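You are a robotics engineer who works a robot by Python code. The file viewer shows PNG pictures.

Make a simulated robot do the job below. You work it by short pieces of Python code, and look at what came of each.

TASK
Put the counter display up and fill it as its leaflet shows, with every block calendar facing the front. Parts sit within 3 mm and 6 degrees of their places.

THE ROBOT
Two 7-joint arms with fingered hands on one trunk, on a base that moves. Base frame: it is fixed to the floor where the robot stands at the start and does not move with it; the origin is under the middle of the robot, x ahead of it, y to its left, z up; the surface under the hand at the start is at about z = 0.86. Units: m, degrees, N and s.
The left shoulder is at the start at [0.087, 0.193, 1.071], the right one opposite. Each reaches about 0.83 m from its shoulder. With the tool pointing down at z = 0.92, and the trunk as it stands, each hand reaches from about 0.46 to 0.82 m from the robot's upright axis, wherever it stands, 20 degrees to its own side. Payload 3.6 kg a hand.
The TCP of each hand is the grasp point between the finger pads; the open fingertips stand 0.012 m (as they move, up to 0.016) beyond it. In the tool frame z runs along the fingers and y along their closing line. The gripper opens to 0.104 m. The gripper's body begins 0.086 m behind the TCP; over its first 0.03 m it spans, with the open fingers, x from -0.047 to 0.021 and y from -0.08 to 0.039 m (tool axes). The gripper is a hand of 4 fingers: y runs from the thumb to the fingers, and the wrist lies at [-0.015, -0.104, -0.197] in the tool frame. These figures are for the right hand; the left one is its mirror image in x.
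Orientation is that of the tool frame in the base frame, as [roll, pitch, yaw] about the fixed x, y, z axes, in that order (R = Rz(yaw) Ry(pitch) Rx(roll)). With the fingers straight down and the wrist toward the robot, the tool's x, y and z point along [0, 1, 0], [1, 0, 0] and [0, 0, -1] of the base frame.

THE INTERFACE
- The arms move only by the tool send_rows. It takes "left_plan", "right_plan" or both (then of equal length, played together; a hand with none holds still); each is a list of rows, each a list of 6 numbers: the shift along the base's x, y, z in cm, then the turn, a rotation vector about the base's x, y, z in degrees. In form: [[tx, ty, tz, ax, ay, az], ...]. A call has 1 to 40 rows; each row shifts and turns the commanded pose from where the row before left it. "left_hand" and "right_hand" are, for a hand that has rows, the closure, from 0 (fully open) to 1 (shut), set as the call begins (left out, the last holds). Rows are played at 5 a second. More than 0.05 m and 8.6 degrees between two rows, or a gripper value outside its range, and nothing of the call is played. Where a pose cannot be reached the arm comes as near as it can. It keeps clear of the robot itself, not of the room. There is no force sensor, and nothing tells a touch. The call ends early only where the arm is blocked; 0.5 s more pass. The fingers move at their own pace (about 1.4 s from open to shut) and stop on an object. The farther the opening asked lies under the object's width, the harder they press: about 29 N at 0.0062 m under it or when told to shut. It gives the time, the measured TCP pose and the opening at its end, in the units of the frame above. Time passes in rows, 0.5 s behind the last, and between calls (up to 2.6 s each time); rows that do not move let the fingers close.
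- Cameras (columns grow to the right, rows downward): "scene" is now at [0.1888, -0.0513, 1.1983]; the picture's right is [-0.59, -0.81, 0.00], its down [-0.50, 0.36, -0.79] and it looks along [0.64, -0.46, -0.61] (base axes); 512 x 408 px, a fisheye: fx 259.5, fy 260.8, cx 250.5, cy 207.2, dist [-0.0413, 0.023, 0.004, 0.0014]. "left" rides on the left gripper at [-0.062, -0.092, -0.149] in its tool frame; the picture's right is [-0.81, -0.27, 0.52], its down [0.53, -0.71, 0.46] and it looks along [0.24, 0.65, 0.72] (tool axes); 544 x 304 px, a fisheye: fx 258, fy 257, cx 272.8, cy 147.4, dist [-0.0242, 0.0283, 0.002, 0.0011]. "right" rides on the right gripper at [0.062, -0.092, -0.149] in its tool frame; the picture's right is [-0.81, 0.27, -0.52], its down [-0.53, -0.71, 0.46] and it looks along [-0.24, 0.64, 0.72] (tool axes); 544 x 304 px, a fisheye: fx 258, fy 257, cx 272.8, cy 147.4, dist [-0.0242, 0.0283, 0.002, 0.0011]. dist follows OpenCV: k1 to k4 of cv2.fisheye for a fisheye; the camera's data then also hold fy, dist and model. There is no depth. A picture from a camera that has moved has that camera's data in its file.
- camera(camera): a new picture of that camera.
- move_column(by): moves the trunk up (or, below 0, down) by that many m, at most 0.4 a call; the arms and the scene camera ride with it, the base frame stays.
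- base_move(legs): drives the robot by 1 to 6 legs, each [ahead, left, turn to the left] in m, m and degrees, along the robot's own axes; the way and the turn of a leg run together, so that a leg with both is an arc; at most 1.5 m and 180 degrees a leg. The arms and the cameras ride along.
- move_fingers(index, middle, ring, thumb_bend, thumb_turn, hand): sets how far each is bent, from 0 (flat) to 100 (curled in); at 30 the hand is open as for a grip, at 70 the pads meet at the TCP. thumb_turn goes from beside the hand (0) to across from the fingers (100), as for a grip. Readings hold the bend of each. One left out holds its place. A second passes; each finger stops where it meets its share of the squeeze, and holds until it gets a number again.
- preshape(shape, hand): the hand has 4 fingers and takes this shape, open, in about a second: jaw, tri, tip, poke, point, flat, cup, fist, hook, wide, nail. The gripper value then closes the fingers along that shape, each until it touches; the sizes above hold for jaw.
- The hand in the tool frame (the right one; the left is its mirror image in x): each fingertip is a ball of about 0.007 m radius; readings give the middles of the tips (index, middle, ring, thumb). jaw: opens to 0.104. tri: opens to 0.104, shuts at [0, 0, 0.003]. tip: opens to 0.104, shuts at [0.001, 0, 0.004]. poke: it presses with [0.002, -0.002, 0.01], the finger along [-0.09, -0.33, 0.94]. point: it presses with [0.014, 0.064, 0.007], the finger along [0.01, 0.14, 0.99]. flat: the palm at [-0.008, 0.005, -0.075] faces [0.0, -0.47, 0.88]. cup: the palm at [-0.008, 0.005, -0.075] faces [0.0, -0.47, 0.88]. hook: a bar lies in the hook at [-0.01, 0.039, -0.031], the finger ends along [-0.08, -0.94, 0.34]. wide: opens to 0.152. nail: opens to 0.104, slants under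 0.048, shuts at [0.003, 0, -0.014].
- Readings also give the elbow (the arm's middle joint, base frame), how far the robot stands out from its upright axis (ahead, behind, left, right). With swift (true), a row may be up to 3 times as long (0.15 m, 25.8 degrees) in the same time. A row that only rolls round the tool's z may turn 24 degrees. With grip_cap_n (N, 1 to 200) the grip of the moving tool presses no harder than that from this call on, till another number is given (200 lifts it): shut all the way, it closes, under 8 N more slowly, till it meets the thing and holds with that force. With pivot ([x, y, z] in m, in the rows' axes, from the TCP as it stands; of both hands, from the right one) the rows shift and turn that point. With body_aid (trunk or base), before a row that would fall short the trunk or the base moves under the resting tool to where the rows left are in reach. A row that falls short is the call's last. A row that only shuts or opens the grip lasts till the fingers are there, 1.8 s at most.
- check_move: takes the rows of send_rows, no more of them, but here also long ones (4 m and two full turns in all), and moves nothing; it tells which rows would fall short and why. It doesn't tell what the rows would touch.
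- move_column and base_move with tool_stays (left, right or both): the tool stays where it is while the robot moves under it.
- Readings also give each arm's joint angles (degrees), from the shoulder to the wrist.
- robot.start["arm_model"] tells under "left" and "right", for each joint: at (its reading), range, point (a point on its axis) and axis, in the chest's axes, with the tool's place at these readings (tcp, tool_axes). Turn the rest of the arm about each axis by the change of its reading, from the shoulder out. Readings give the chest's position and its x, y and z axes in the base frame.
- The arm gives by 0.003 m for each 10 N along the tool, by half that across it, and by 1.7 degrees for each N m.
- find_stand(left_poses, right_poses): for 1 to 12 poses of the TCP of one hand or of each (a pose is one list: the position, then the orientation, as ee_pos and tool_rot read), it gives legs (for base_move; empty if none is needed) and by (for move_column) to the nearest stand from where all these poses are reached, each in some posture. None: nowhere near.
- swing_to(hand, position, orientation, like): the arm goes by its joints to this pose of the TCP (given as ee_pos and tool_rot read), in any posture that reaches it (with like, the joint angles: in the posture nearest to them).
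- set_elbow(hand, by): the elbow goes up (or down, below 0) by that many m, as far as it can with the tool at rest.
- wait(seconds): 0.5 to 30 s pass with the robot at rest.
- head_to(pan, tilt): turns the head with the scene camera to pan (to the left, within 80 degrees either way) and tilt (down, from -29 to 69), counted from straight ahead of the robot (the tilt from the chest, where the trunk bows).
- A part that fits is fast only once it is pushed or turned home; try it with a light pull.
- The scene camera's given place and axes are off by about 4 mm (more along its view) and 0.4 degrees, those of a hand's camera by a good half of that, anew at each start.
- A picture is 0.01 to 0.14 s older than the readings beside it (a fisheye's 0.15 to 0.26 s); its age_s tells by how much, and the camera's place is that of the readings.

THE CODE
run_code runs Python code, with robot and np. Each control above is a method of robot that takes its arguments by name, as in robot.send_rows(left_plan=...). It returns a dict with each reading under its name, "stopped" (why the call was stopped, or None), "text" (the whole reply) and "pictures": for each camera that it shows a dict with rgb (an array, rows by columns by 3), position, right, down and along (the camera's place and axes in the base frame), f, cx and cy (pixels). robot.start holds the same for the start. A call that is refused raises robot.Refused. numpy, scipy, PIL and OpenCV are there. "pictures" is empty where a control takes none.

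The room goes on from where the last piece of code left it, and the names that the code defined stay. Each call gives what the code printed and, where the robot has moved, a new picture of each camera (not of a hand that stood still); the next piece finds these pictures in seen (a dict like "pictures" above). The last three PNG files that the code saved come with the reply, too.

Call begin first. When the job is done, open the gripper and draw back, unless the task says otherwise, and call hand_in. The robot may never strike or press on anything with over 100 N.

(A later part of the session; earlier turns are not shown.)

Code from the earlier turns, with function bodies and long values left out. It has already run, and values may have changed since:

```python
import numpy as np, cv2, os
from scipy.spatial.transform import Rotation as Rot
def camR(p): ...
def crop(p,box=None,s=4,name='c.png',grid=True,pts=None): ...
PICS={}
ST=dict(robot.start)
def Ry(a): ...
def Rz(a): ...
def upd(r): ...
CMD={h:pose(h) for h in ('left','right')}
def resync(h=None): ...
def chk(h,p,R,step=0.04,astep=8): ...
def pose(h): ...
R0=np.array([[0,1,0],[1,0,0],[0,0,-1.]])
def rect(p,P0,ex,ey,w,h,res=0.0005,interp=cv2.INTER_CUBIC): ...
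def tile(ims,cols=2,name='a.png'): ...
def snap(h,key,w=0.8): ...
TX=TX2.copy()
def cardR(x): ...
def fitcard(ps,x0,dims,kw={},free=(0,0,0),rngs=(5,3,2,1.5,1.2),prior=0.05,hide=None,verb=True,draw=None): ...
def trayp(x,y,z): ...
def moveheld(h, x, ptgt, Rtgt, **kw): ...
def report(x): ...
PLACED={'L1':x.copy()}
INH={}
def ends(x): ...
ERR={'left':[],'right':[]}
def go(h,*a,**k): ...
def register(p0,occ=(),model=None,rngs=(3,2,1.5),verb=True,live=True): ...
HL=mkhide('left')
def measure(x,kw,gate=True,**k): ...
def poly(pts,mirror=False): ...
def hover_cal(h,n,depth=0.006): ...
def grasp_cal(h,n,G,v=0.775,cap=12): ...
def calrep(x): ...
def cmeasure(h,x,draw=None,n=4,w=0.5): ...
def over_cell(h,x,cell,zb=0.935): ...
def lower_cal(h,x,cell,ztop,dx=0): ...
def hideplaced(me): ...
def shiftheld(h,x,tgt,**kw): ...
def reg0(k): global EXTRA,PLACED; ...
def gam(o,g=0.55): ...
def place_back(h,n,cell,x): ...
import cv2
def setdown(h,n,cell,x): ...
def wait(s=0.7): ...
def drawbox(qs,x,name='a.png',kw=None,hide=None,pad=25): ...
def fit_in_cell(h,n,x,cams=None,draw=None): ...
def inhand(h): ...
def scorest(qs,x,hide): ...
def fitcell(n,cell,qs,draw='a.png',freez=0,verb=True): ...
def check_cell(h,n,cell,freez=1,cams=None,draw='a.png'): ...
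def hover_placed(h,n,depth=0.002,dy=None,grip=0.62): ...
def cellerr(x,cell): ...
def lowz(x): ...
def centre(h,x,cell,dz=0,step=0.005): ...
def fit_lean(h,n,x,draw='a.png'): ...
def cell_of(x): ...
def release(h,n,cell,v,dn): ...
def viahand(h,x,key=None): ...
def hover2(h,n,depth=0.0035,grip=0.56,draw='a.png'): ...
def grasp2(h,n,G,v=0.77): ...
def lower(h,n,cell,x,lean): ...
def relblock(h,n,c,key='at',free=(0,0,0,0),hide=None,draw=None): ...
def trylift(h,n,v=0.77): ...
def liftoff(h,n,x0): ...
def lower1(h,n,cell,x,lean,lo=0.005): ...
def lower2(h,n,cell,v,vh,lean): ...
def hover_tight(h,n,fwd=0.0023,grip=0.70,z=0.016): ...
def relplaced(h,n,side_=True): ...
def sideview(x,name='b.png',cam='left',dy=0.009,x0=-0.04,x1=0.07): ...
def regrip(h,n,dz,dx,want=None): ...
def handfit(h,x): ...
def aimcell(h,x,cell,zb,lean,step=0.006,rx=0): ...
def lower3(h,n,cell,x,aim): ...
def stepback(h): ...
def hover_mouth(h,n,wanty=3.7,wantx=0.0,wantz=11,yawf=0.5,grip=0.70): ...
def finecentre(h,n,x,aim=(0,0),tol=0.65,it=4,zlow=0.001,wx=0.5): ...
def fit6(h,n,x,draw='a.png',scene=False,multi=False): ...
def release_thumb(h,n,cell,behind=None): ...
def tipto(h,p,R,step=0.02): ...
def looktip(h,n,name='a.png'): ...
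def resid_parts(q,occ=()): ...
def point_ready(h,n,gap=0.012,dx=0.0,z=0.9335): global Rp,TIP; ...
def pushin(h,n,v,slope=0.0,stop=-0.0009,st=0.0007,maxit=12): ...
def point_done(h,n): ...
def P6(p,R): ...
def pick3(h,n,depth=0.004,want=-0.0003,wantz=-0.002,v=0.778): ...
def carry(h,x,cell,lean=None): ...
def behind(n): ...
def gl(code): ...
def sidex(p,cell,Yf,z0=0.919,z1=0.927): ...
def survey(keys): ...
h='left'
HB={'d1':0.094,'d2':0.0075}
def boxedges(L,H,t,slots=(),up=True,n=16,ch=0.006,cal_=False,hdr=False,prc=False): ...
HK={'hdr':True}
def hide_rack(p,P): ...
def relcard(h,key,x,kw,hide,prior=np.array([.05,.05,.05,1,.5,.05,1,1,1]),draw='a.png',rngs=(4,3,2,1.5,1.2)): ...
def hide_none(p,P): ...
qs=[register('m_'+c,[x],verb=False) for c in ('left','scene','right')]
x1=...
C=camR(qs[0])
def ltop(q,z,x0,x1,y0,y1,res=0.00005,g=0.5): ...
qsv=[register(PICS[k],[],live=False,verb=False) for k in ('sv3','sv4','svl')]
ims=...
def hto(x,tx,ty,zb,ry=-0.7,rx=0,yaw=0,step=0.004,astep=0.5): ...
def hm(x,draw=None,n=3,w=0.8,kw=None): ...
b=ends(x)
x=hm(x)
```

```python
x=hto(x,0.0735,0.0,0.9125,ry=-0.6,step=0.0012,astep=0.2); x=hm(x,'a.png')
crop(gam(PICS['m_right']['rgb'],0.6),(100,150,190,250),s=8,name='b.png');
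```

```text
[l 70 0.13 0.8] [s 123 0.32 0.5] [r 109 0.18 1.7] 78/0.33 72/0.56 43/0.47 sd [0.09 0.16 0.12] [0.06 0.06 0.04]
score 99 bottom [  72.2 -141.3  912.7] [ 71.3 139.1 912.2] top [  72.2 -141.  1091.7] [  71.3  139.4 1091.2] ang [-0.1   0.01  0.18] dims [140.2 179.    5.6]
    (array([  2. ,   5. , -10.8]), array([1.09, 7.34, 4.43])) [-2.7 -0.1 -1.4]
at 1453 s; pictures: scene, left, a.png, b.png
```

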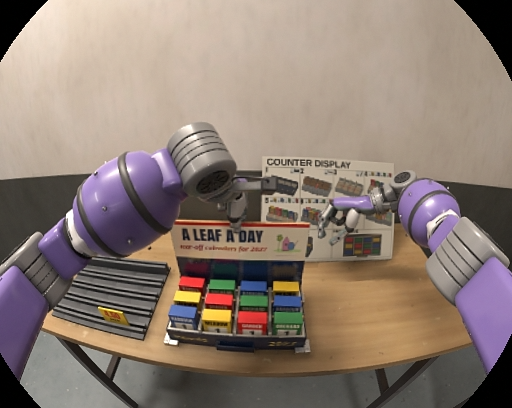

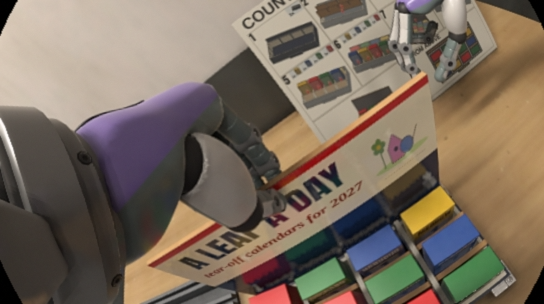

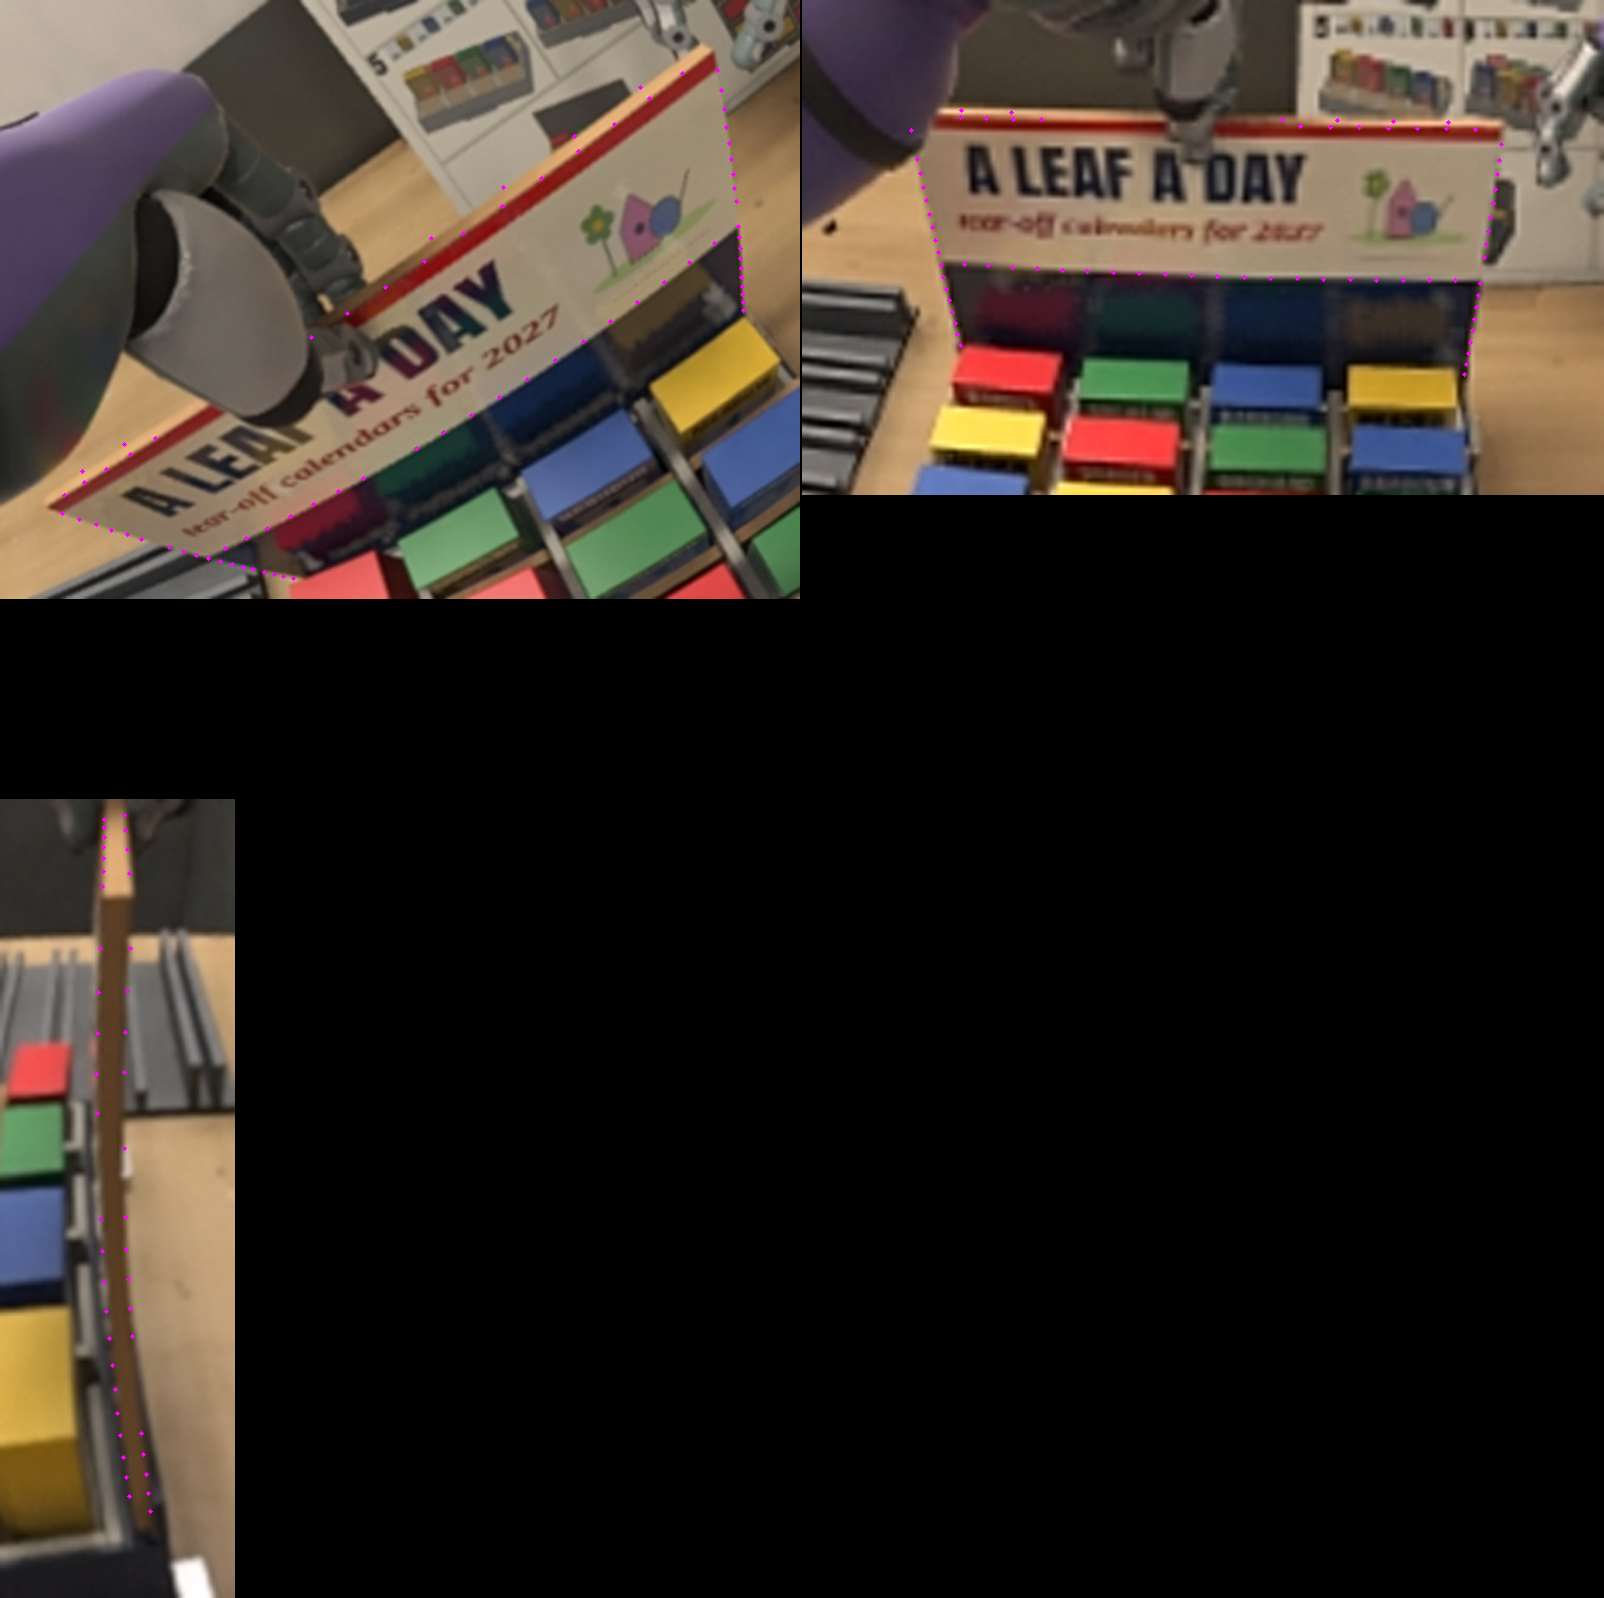

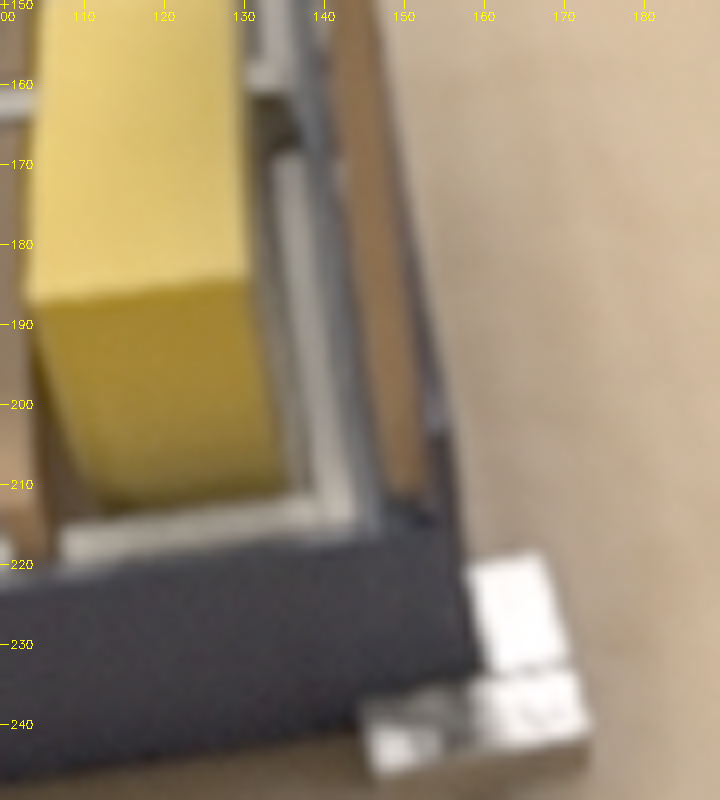

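```python
x=shiftheld(h,x,x[:3]+[-0.0003,0.0008,-0.002],step=0.001); x=hm(x)
x=shiftheld(h,x,x[:3]+[0,0,-0.005],step=0.001); x=hm(x)
crop(gam(PICS['m_right']['rgb'],0.6),(100,150,190,250),s=8,name='b.png');
```

```text
[l 69 0.13 1.0] [s 123 0.31 0.6] [r 110 0.20 1.8] 82/0.29 72/0.53 47/0.53 sd [0.09 0.14 0.12] [0.06 0.06 0.04]
score 107 bottom [  71.9 -140.9  911.3] [ 70.9 139.5 910. ] top [  72.3 -140.  1090.3] [  71.3  140.4 1089. ] ang [-0.27  0.13  0.21] dims [140.2 179.    5.6]
    (array([  2.2,   5.1, -10.6]), array([0.79, 7.45, 4.42])) [-2.  -0.2  0.2]
[l 70 0.19 1.0] [s 124 0.30 0.6] [r 107 0.17 1.7] 78/0.24 71/0.67 48/0.48 sd [0.08 0.13 0.11] [0.06 0.05 0.04]
score 103 bottom [  71.8 -140.5  905.8] [ 71.2 139.9 904.6] top [  72.2 -139.7 1084.8] [  71.6  140.7 1083.6] ang [-0.24  0.15  0.12] dims [140.2 179.    5.6]
    (array([  2.2,   5. , -10.7]), array([1.02, 7.47, 4.39])) [-1.2 -0.5 -1.1]
at 1456 s; pictures: scene, left, b.png
```

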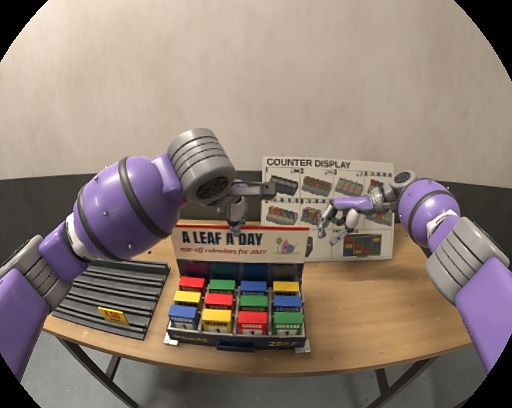

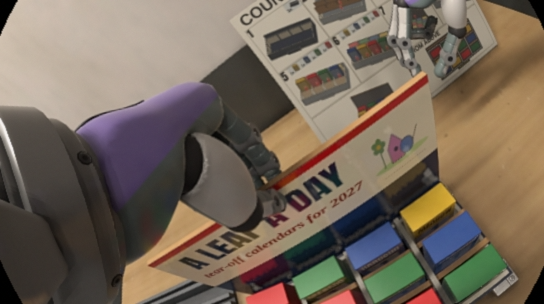

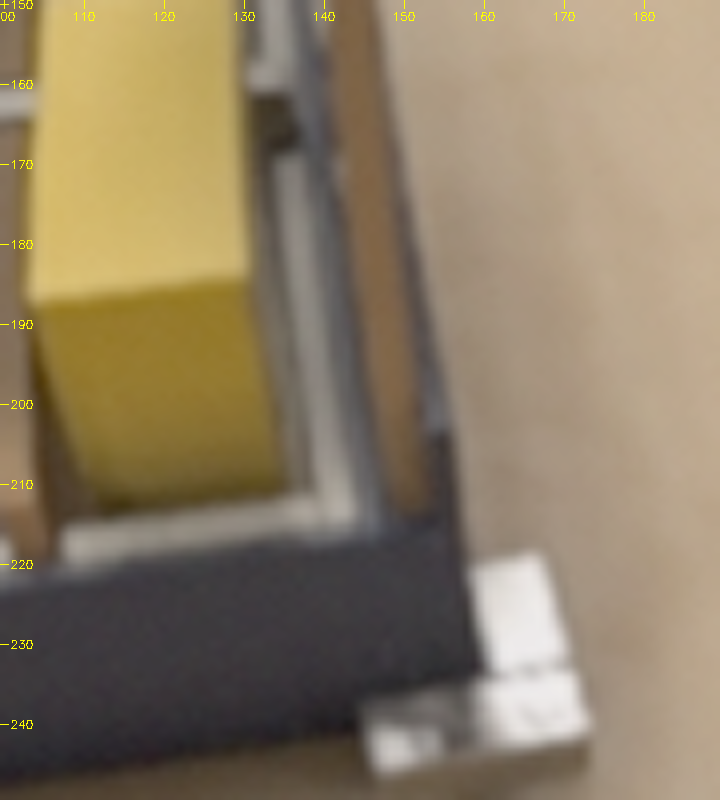

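```python
for dz in (0.006,0.012,0.012,0.008):
    z0=x[2]; x=shiftheld(h,x,x[:3]+[0,0,-dz],step=0.002); x=hm(x)
    if z0-x[2]<dz-0.002 or abs(x[3])>1: print('held up'); break
```

```text
[l 66 0.13 0.8] [s 125 0.34 0.5] [r 112 0.20 1.7] 77/0.26 71/0.55 44/0.57 sd [0.1  0.14 0.13] [0.06 0.07 0.04]
score 103 bottom [  72.  -140.4  899.3] [ 71.1 140.  898.2] top [  72.7 -139.7 1078.3] [  71.8  140.7 1077.2] ang [-0.23  0.23  0.18] dims [140.2 179.    5.6]
    (array([  2. ,   5.1, -10.7]), array([0.98, 7.61, 4.42])) [-0.6  0.4 -1.5]
[l 66 0.12 0.6] [s 126 0.27 0.5] [r 111 0.18 1.7] 72/0.23 66/0.63 46/0.81 sd [0.12 0.19 0.15] [0.07 0.06 0.04]
score 97 bottom [  71.5 -140.2  888.4] [ 71.1 140.2 886.8] top [  71.9 -139.2 1067.4] [  71.5  141.2 1065.8] ang [-0.32  0.13  0.08] dims [140.2 179.    5.6]
    (array([  2.4,   5. , -10.5]), array([0.87, 7.55, 4.3 ])) [-2.4 -0.  -0.1]
[l 62 0.14 0.7] [s 124 0.27 0.4] [r 101 0.18 1.4] 68/0.16 62/0.54 45/0.67 sd [0.1  0.14 0.12] [0.06 0.05 0.03]
score 100 bottom [  71.3 -141.   877.4] [ 71.1 139.4 875.2] top [  71.2 -139.6 1056.4] [  71.   140.8 1054.2] ang [-0.45 -0.04  0.04] dims [140.2 179.    5.6]
    (array([  2.6,   4.8, -10.9]), array([0.72, 7.33, 4.27])) [-1.6 -0.1 -0.8]
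[l 64 0.16 1.4] [s 124 0.30 0.3] [r 110 0.18 1.6] 64/0.17 62/0.61 41/0.46 sd [0.1  0.15 0.13] [0.06 0.05 0.04]
score 97 bottom [  71.5 -140.6  868.9] [ 70.9 139.8 867.2] top [  71.  -139.5 1047.9] [  70.4  140.9 1046.2] ang [-0.34 -0.15  0.13] dims [140.2 179.    5.6]
    (array([  2.3,   4.9, -10.8]), array([0.86, 7.24, 4.36])) [-3.6  0.6 -0.1]
at 1465 s; pictures: scene, left
```

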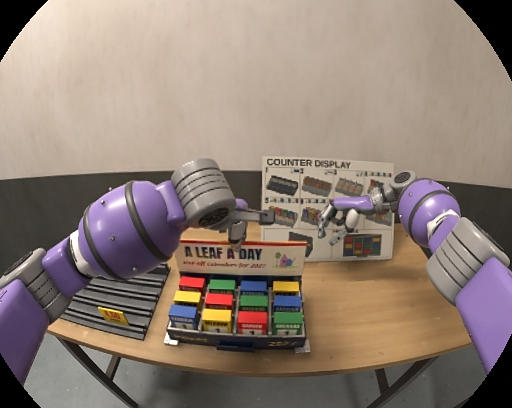

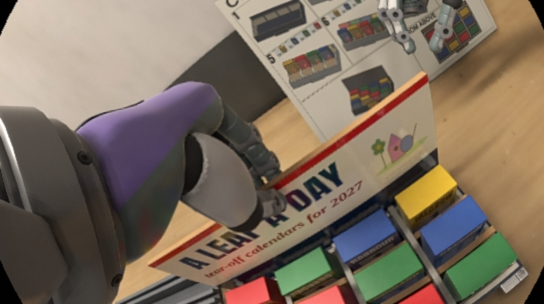

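```python
for dz in (0.003,0.003,0.002,0.002):
    z0=x[2]; x=shiftheld(h,x,x[:3]+[0,0,-dz],step=0.001); x[2]=z0-dz/2; x=hm(x)
    if z0-x[2]<0.0006: print('stopped'); break
```

```text
[l 61 0.13 0.8] [s 123 0.31 0.4] [r 99 0.17 1.7] 66/0.19 59/0.58 39/0.48 sd [0.11 0.17 0.15] [0.07 0.06 0.05]
score 97 bottom [  71.5 -140.2  864.5] [ 70.9 140.2 863.7] top [  71.  -139.6 1043.5] [  70.4  140.8 1042.7] ang [-0.17 -0.16  0.12] dims [140.2 179.    5.6]
    (array([  2.3,   5. , -10.6]), array([1.03, 7.3 , 4.33])) [-3.7 -0.4 -1.1]
[l 62 0.15 0.3] [s 123 0.29 0.3] [r 96 0.15 1.5] 64/0.20 58/0.55 37/0.53 sd [0.11 0.18 0.14] [0.07 0.06 0.04]
score 92 bottom [  71.3 -139.4  863. ] [ 70.9 141.  863.6] top [  70.8 -139.8 1042. ] [  70.3  140.6 1042.6] ang [ 0.14 -0.17  0.09] dims [140.2 179.    5.6]
    (array([  2.4,   4.8, -11.1]), array([1.28, 7.25, 4.29])) [-2.5 -0.9  0.9]
[l 60 0.15 0.9] [s 126 0.33 0.4] [r 110 0.16 1.5] 63/0.18 59/0.43 40/0.66 sd [0.1  0.16 0.13] [0.07 0.06 0.04]
score 93 bottom [  71.5 -139.3  863. ] [ 70.7 141.1 863.7] top [  71.5 -139.7 1042. ] [  70.7  140.7 1042.7] ang [ 0.13 -0.02  0.17] dims [140.2 179.    5.6]
    (array([  2.3,   5. , -11.3]), array([1.35, 7.56, 4.34])) [-1.9 -0.8  2.6]
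stopped
at 1470 s; pictures: scene, left
```

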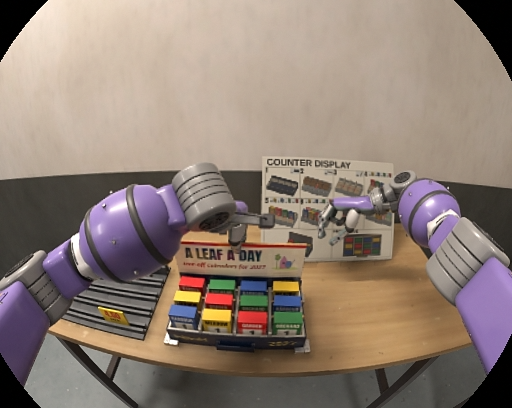

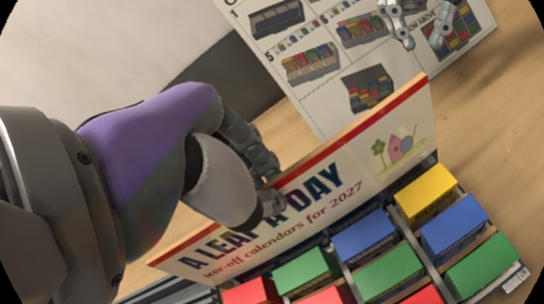

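```python
print(pose(h)[0])
go(h,CMD[h][0]+[0,0,0.002],step=0.001,quiet=True)
go(h,grip=0.72,cap=200,extra=4,quiet=True); INH.clear()
go(h,CMD[h][0]+[0,0,0.03],step=0.005,quiet=True); go(h,CMD[h][0]+[0,0,0.03],quiet=True)
go(h,CMD[h][0]+[-0.06,0.05,0.0],R0,quiet=True)
x=measure(x,HK,cams=('left','scene','right'),hide=HL,n=4,draw='a.png',w=0.8); INH.clear()
HDR=x.copy()
```

```text
[0.5226 0.1344 1.0347]
[l 122 0.26 0.4] [s 123 0.26 0.3] [r 96 0.18 1.3] 47/0.22 63/0.40 59/0.41 sd [0.11 0.2  0.18] [0.11 0.06 0.05]
score 102 bottom [  71.9 -138.8  862.8] [ 71.3 141.6 863.8] top [  72.9 -139.5 1041.8] [  72.3  140.9 1042.8] ang [0.22 0.33 0.13] dims [140.2 179.    5.6]
at 1477 s; pictures: scene, left, a.png
```

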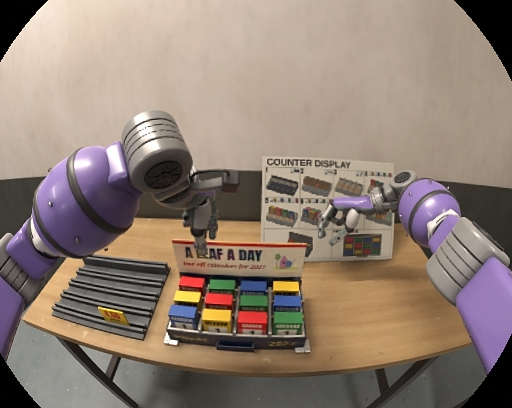

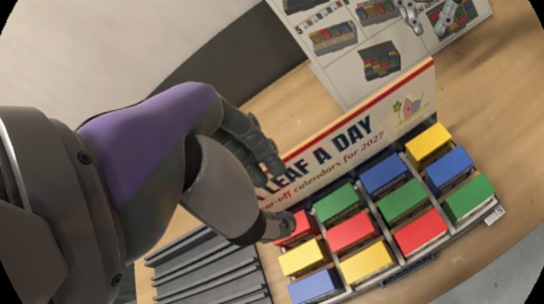

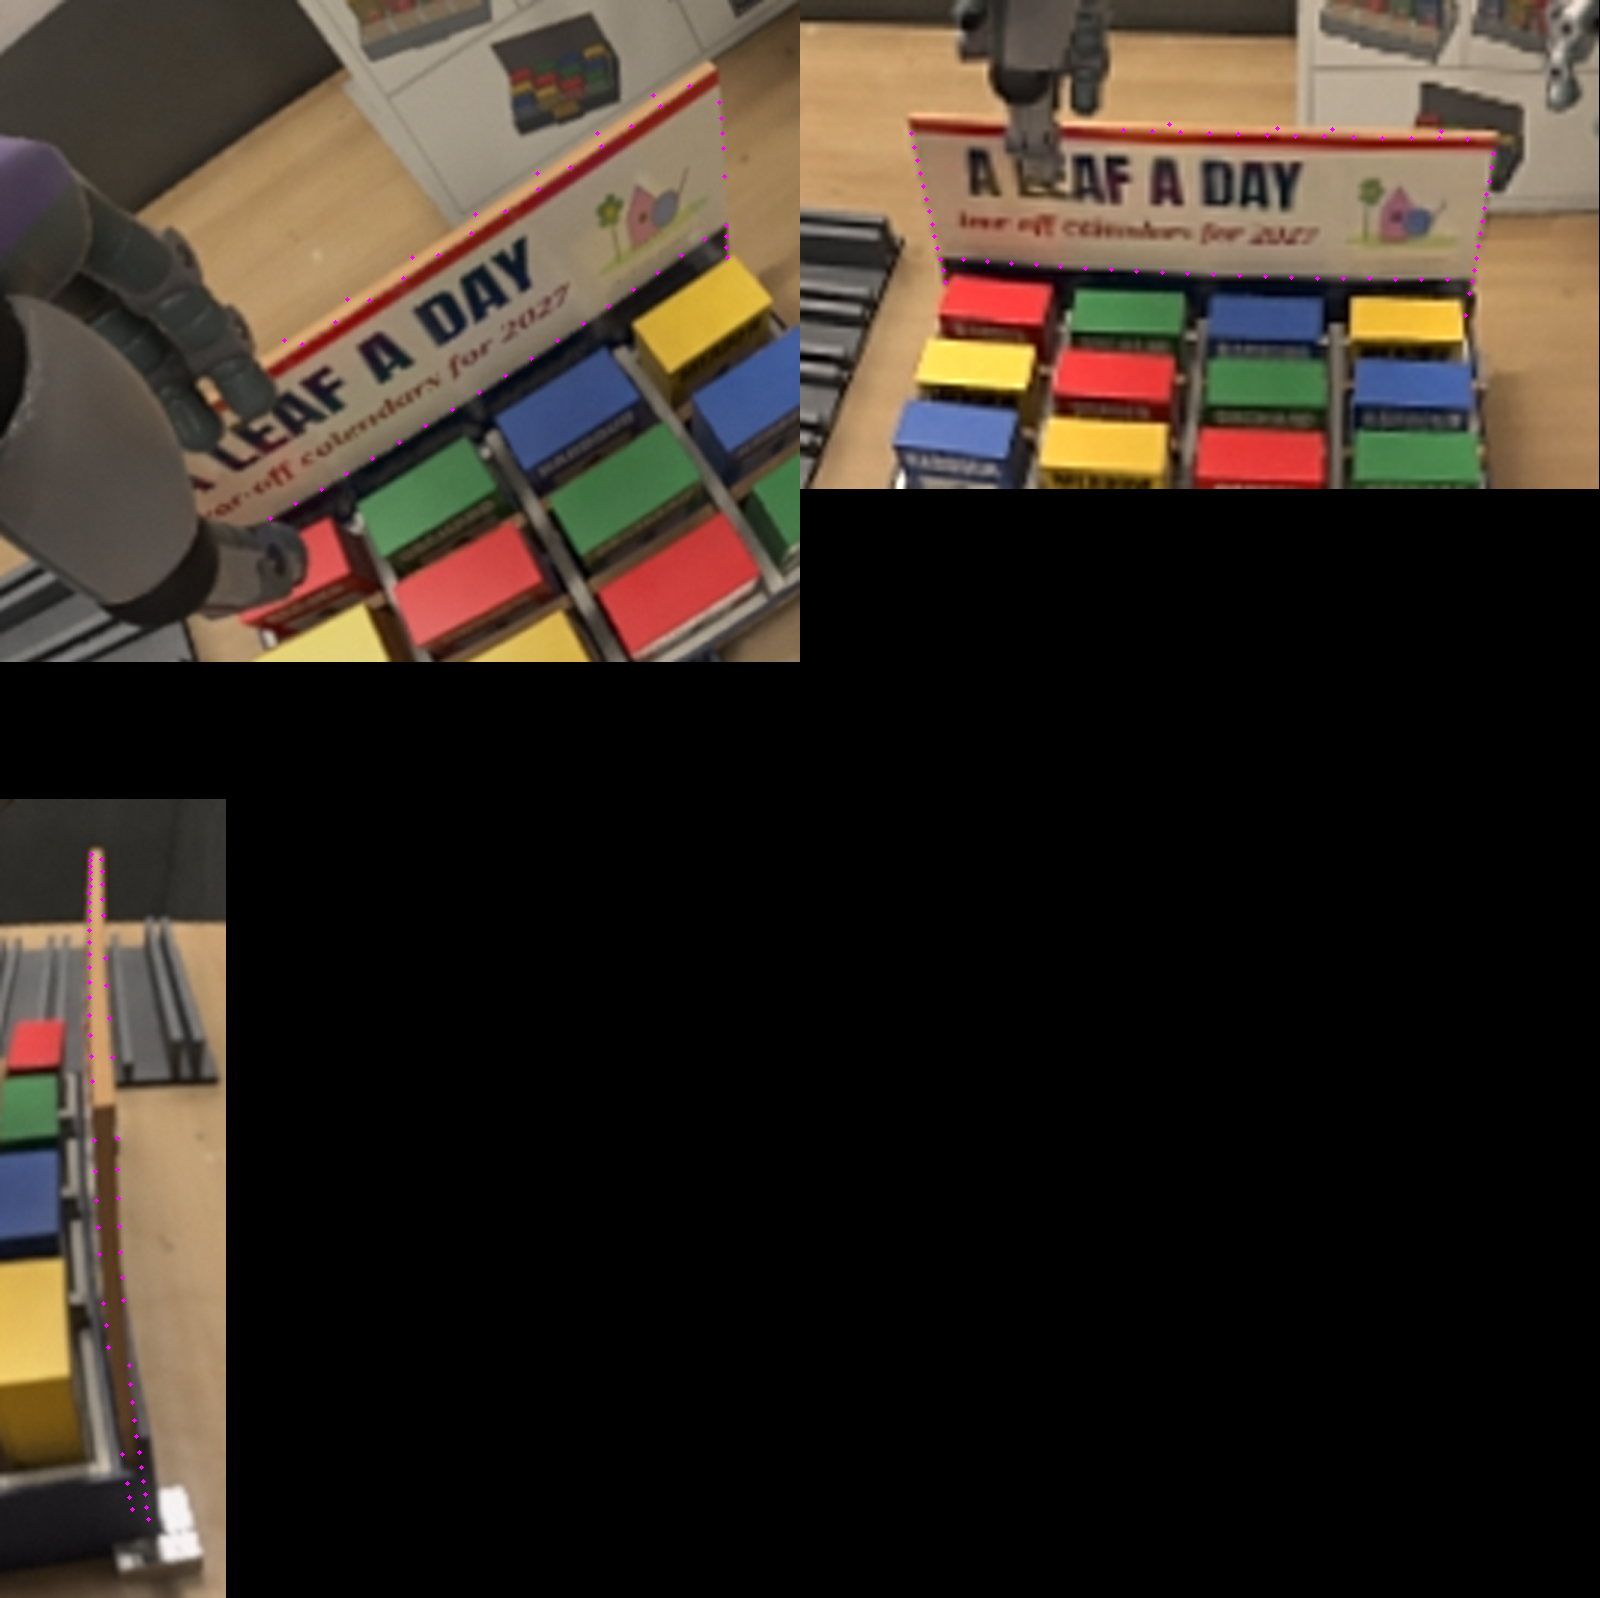

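```python
PLACED['HDR']=HDR.copy()
pk=[]
for i,(P_,R_) in enumerate([([0.44,0.27,1.0],R0),([0.40,0.27,0.99],R0),([0.36,0.25,0.96],R0),([0.33,0.25,0.93],Ry(-15)@R0)]):
    t_=chk(h,P_,R_)
    if not t_.startswith('every'): print(i,t_[:300]); continue
    if i==0: go(h,[0.43,0.27,1.09],R0,quiet=True)
    go(h,P_,R_,quiet=True); snap(h,'pk%d'%i,0.6); pk.append('pk%d'%i)
go(h,[0.35,0.30,1.02],R0,quiet=True)
tile([crop(gam(PICS[k]['rgb'],0.7),s=1.8,name=None,grid=False) for k in pk],cols=2,name='a.png')
```

```text
3 left hand would fall short: row 2 (row 2: joint 4 at its end (1 is at the shoulder); short by 0.022 m and 8.0 degrees; the last pose is in reach with the trunk moved by 0.05 m; with body_aid the robot looks for a place from which the rows are in reach)
left fingertips at the last pose, as now bent (
at 1484 s; pictures: scene, left, a.png
```

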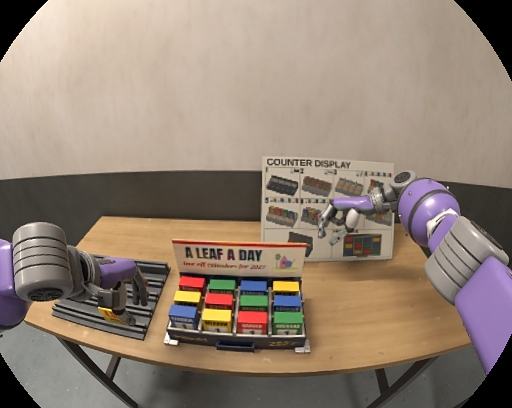

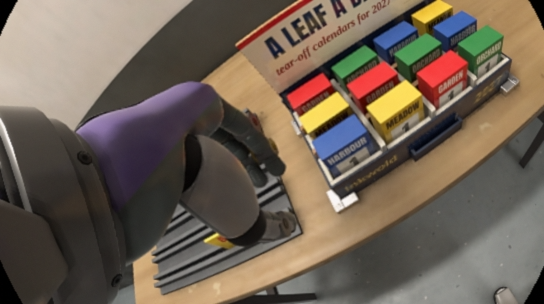

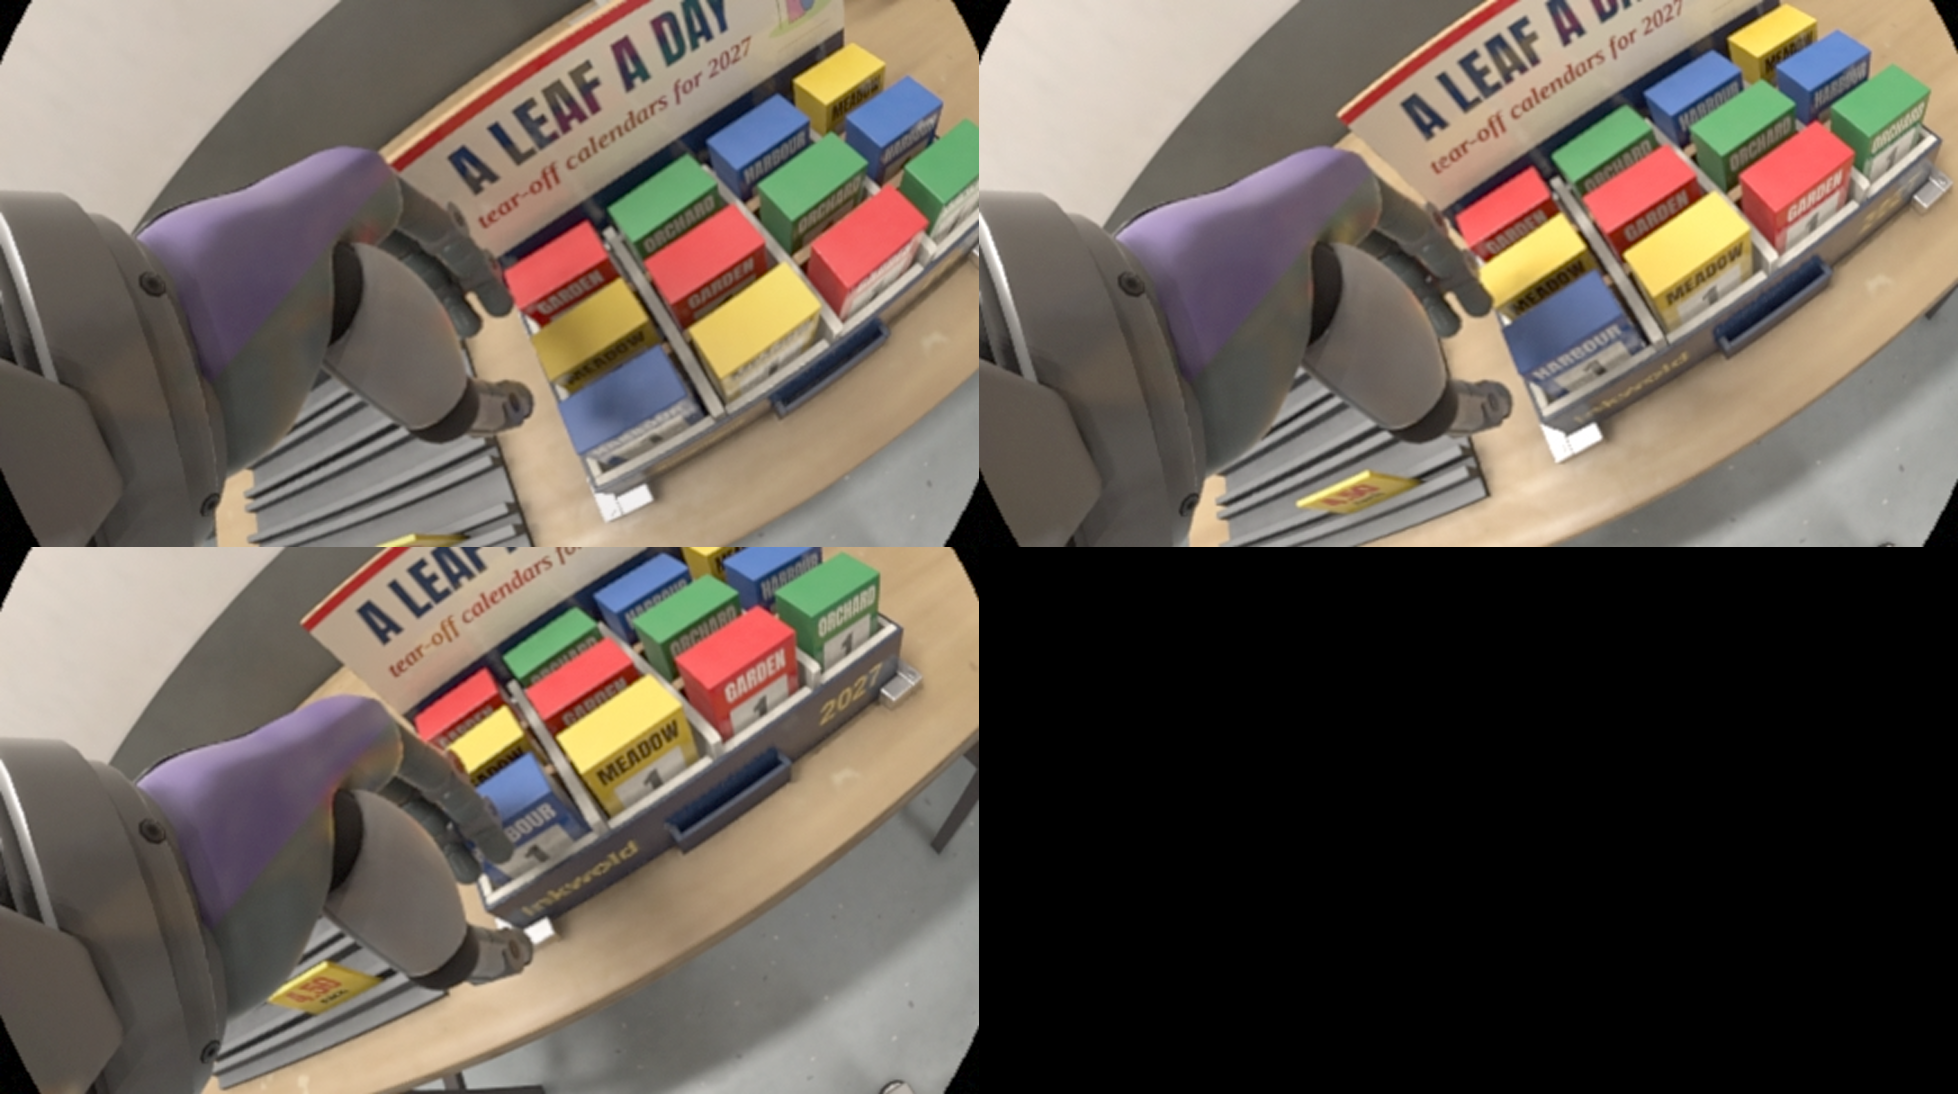

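```python
go('right',CMD['right'][0]+[0,-0.06,0.03],quiet=True)
P_=[0.46,-0.075,0.99]; R_=Rz(15)@R0; print(chk('right',P_,R_)[:100]); go('right',P_,R_)
snap('right','pkr',0.6); upd(robot.head_to(pan=3,tilt=45)); snap('scene','pks',0.8)
qp=[register(PICS[k],[],live=False) for k in pk+['pkr','pks','sv0']]
for z in (0.880,0.888):
    tile([ltop(q,z,-0.092,-0.058,-0.048,0.048,res=0.00012,g=0.55) for q in qp],cols=2,name='a.png' if z==0.880 else 'b.png')
```

```text
every row is in reach
right fingertips at the last pose, as now bent (base frame): [[0.329, -0.334, 
right at [ 0.4556 -0.0159  0.9623] err mm [ -4.4  59.1 -27.7] deg [ 0.7 -0.1 -0.1] w 0.0139 t 1486.9
[l 95 0.18 1.1] [l 92 0.16 1.6] [l 88 0.15 1.1] [r 86 0.17 0.3] [s 124 0.28 0.4] [r 112 0.23 0.6]
at 1489 s; pictures: scene, right, a.png, b.png
```

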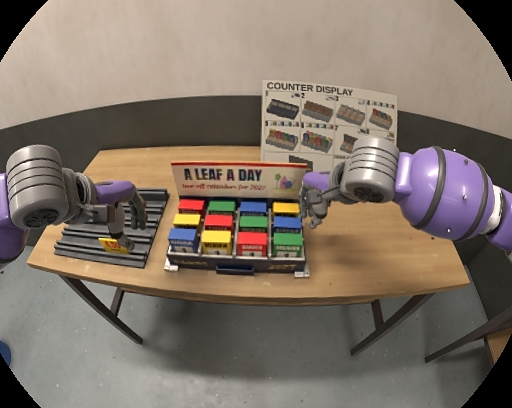

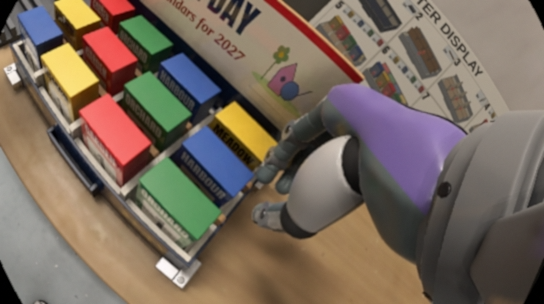

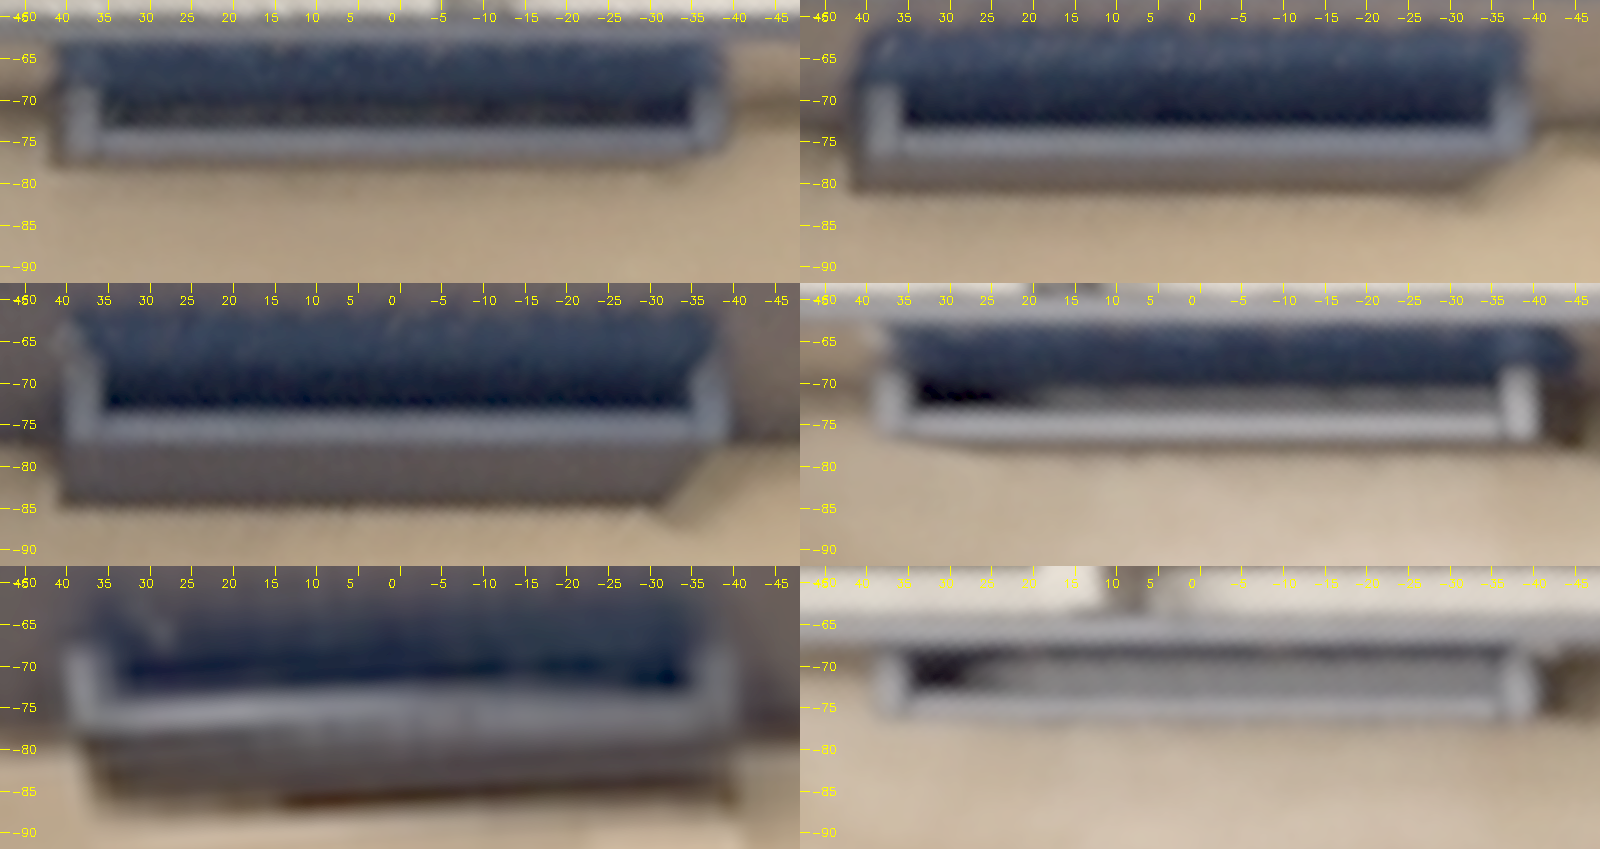

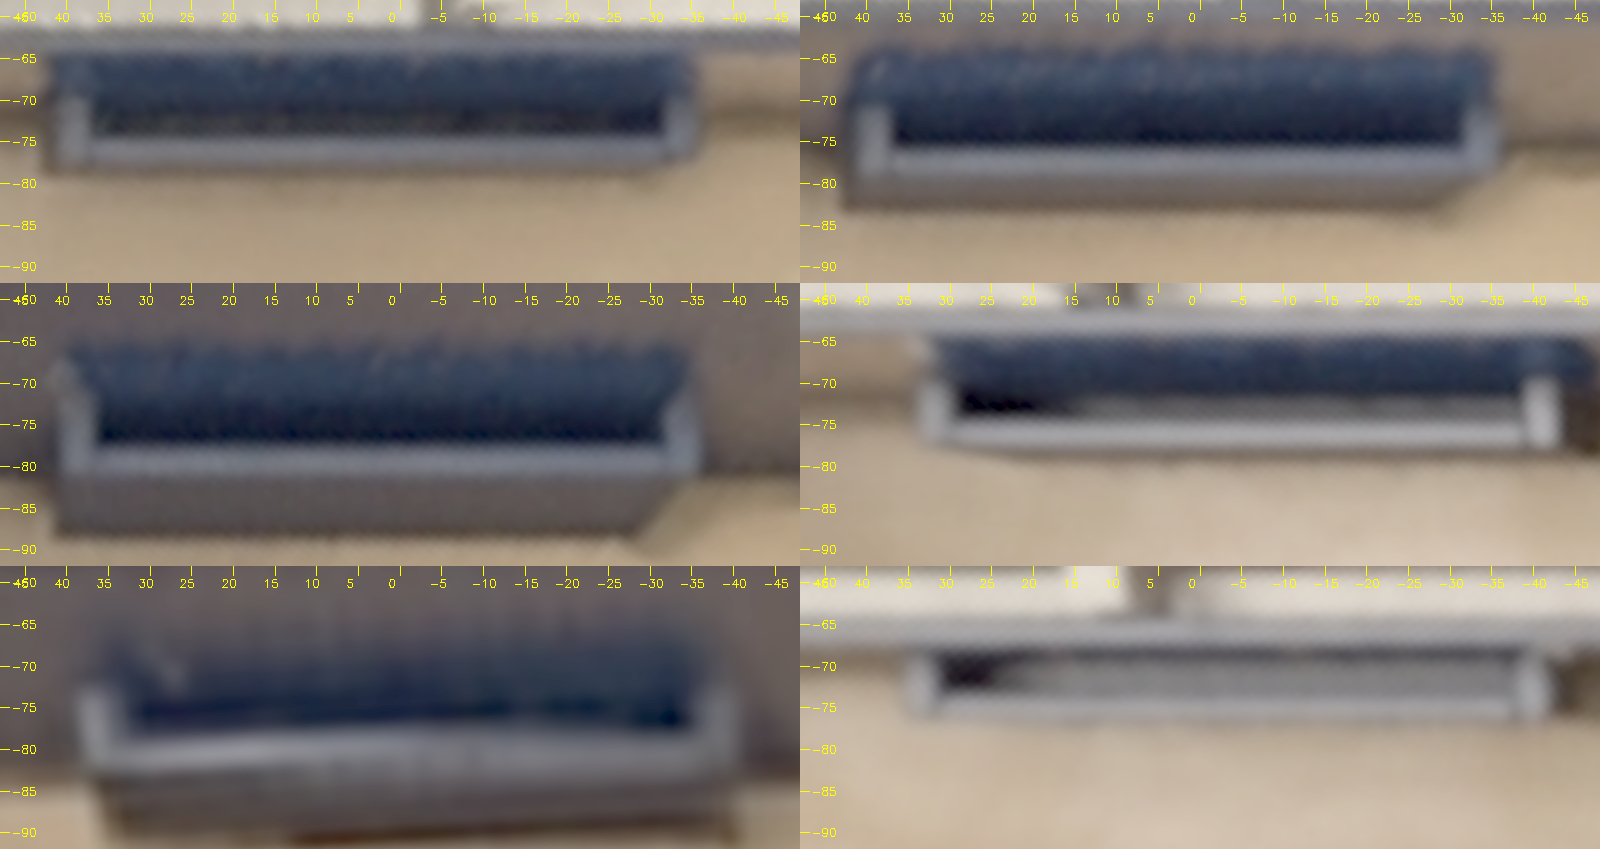

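```python
print(np.round(np.array(ERR['right'][-3:])[:,:3]*1000,1))
resync('right'); ERR['right'].clear(); print(CMD['right'][0])
r=go('right',CMD['right'][0]+[-0.005,-0.055,0.035],step=0.015)
snap('right','pkr2',0.6); snap('left','pkl2',0); snap('scene','pks2',0)
qs=survey(['pkr2','pkl2','pks2'])
PLACED.pop('HDR'); v=fitcard(qs,HDR,HDR[6:],HK,hide=HL,rngs=(3,2,1.5)); report(v); PLACED['HDR']=HDR
```

```text
[[ -4.4   1.8   2.8]
 [ -4.4  59.1 -27.5]
 [ -4.4  59.1 -27.7]]
[ 0.4559 -0.0162  0.9624]
right at [ 0.4495 -0.0697  0.9985] err mm [-1.4  1.5  1.1] deg [ 0.  -0.1 -0. ] w 0.0139 t 1490.8
[r 92 0.16 0.9] [l 105 0.18 1.8] [s 124 0.28 0.2] 
R1 (0, 0) [ 1.6 -0.1  0.2] yaw -2.1
G2 (0, 1) [-0.1  0.5  0.3] yaw 1.2
B1 (0, 2) [0.4 1.7 0.2] yaw -0.6
Y3 (0, 3) [1.3 0.7 0.1] yaw -0.7
Y2 (1, 0) [-0.5 -0.1  0.4] yaw 1.3
R2 (1, 1) [-0.2  1.3  0.7] yaw -0.8
G3 (1, 2) [ 0.3 -0.9  0.4] yaw -0.1
B2 (1, 3) [ 1.1 -0.2  0.2] yaw -2.4
B3 (2, 0) [1.2 0.9 0.3] yaw -0.4
Y1 (2, 1) [-0.3  0.3  0.5] yaw 0.9
R3 (2, 2) [-0.8 -0.   0.3] yaw -0.4
G1 (2, 3) [-0.2  0.4  0.2] yaw -1.8
46/0.32 38/0.31 75/0.43 sd [0.54 0.15 0.32] [0.1  0.18 0.12]
bottom [  70.1 -139.4  863.6] [ 70.  141.  863.4] top [  72.9 -139.2 1042.6] [  72.7  141.2 1042.3] ang [-0.05  0.87  0.03] dims [140.2 179.    5.6]
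at 1491 s; pictures: scene, right
```

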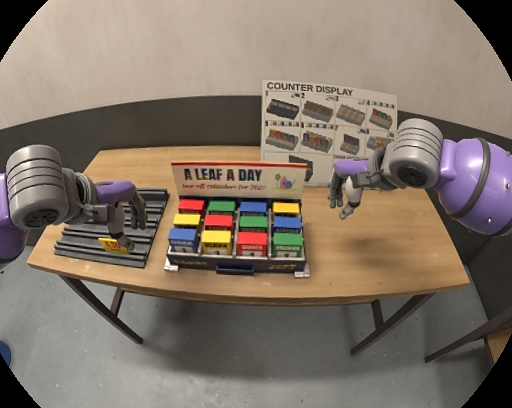

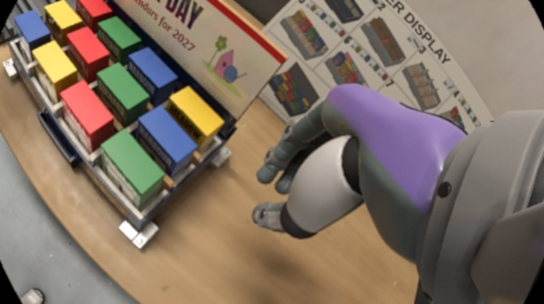

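```python
_go_prev=go
def go(h,*a,**k):
    r=_go_prev(h,*a,**k)
    e=np.linalg.norm(pose(h)[0]-CMD[h][0])
    if e>0.011:
        print(r['text'][:400]); resync(h); ERR[h].clear(); raise Exception('hand is %.0f mm off its aim'%(e*1000))
    return r
h='left'
pc=np.array([0.3958,0.4203,0.9245,0,0,0.75,0.0346,0.060,0.0032])
for phi in (0,15,30):
    Rc_=Ry(-phi)@Rz(-90+0.75)@R0
    print(phi,chk(h,pc[:3]+[0,0,0.08],Rc_)[:150].replace('\n',' '),'|',chk(h,pc[:3],Rc_)[:150].replace('\n',' '),'|',chk(h,trayp(-0.0707,0,0.922),Rc_)[:150].replace('\n',' '))
upd(robot.preshape(shape='tip',hand=h)); wait(0.5)
for v_ in (0.2,0.33):
    go(h,grip=v_,cap=200,extra=3,quiet=True); print(v_,ST['left_fingertips'],ST['left_gripper_width'],ST['left_bend'])
```

```text
0 every row is in reach left fingertips at the last pose, as now bent (base frame): [[0.554, 0.009, 0.999], [0.567, -0.003, 0.999], [0.598, 0.006, 1.059 | every row is in reach left fingertips at the last pose, as now bent (base frame): [[0.554, 0.009, 0.919], [0.567, -0.003, 0.919], [0.598, 0.006, 0.979 | every row is in reach left fingertips at the last pose, as now bent (base frame): [[0.343, -0.183, 0.917], [0.355, -0.195, 0.917], [0.387, -0.186, 0.9
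15 every row is in reach left fingertips at the last pose, as now bent (base frame): [[0.555, 0.008, 0.997], [0.567, -0.004, 1.002], [0.587, 0.017, 1.064 | every row is in reach left fingertips at the last pose, as now bent (base frame): [[0.555, 0.008, 0.917], [0.567, -0.004, 0.922], [0.587, 0.017, 0.984 | every row is in reach left fingertips at the last pose, as now bent (base frame): [[0.343, -0.184, 0.914], [0.356, -0.196, 0.919], [0.376, -0.175, 0.9
30 every row is in reach left fingertips at the last pose, as now bent (base frame): [[0.556, 0.007, 0.996], [0.567, -0.004, 1.005], [0.576, 0.029, 1.064 | every row is in reach left fingertips at the last pose, as now bent (base frame): [[0.556, 0.007, 0.915], [0.567, -0.004, 0.924], [0.576, 0.029, 0.984 | every row is in reach left fingertips at the last pose, as now bent (base frame): [[0.345, -0.185, 0.913], [0.356, -0.196, 0.922], [0.365, -0.163, 0.9
0.2 [[0.0004, 0.0486, 0.004], [0.0089, -0.0029, -0.0469], [0.025, -0.0072, -0.0554], [0.0003, -0.0494, 0.0029]] 0.0855 [37.0, 93.0, 95.0, 37.0, 98.0]
0.33 [[0.0004, 0.0408, 0.003], [0.0094, -0.0044, -0.0469], [0.025, -0.0072, -0.0554], [-0.0004, -0.0434, 0.0033]] 0.0728 [43.0, 93.0, 95.0, 42.0, 100.0]
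at 1496 s; pictures: scene, left
```

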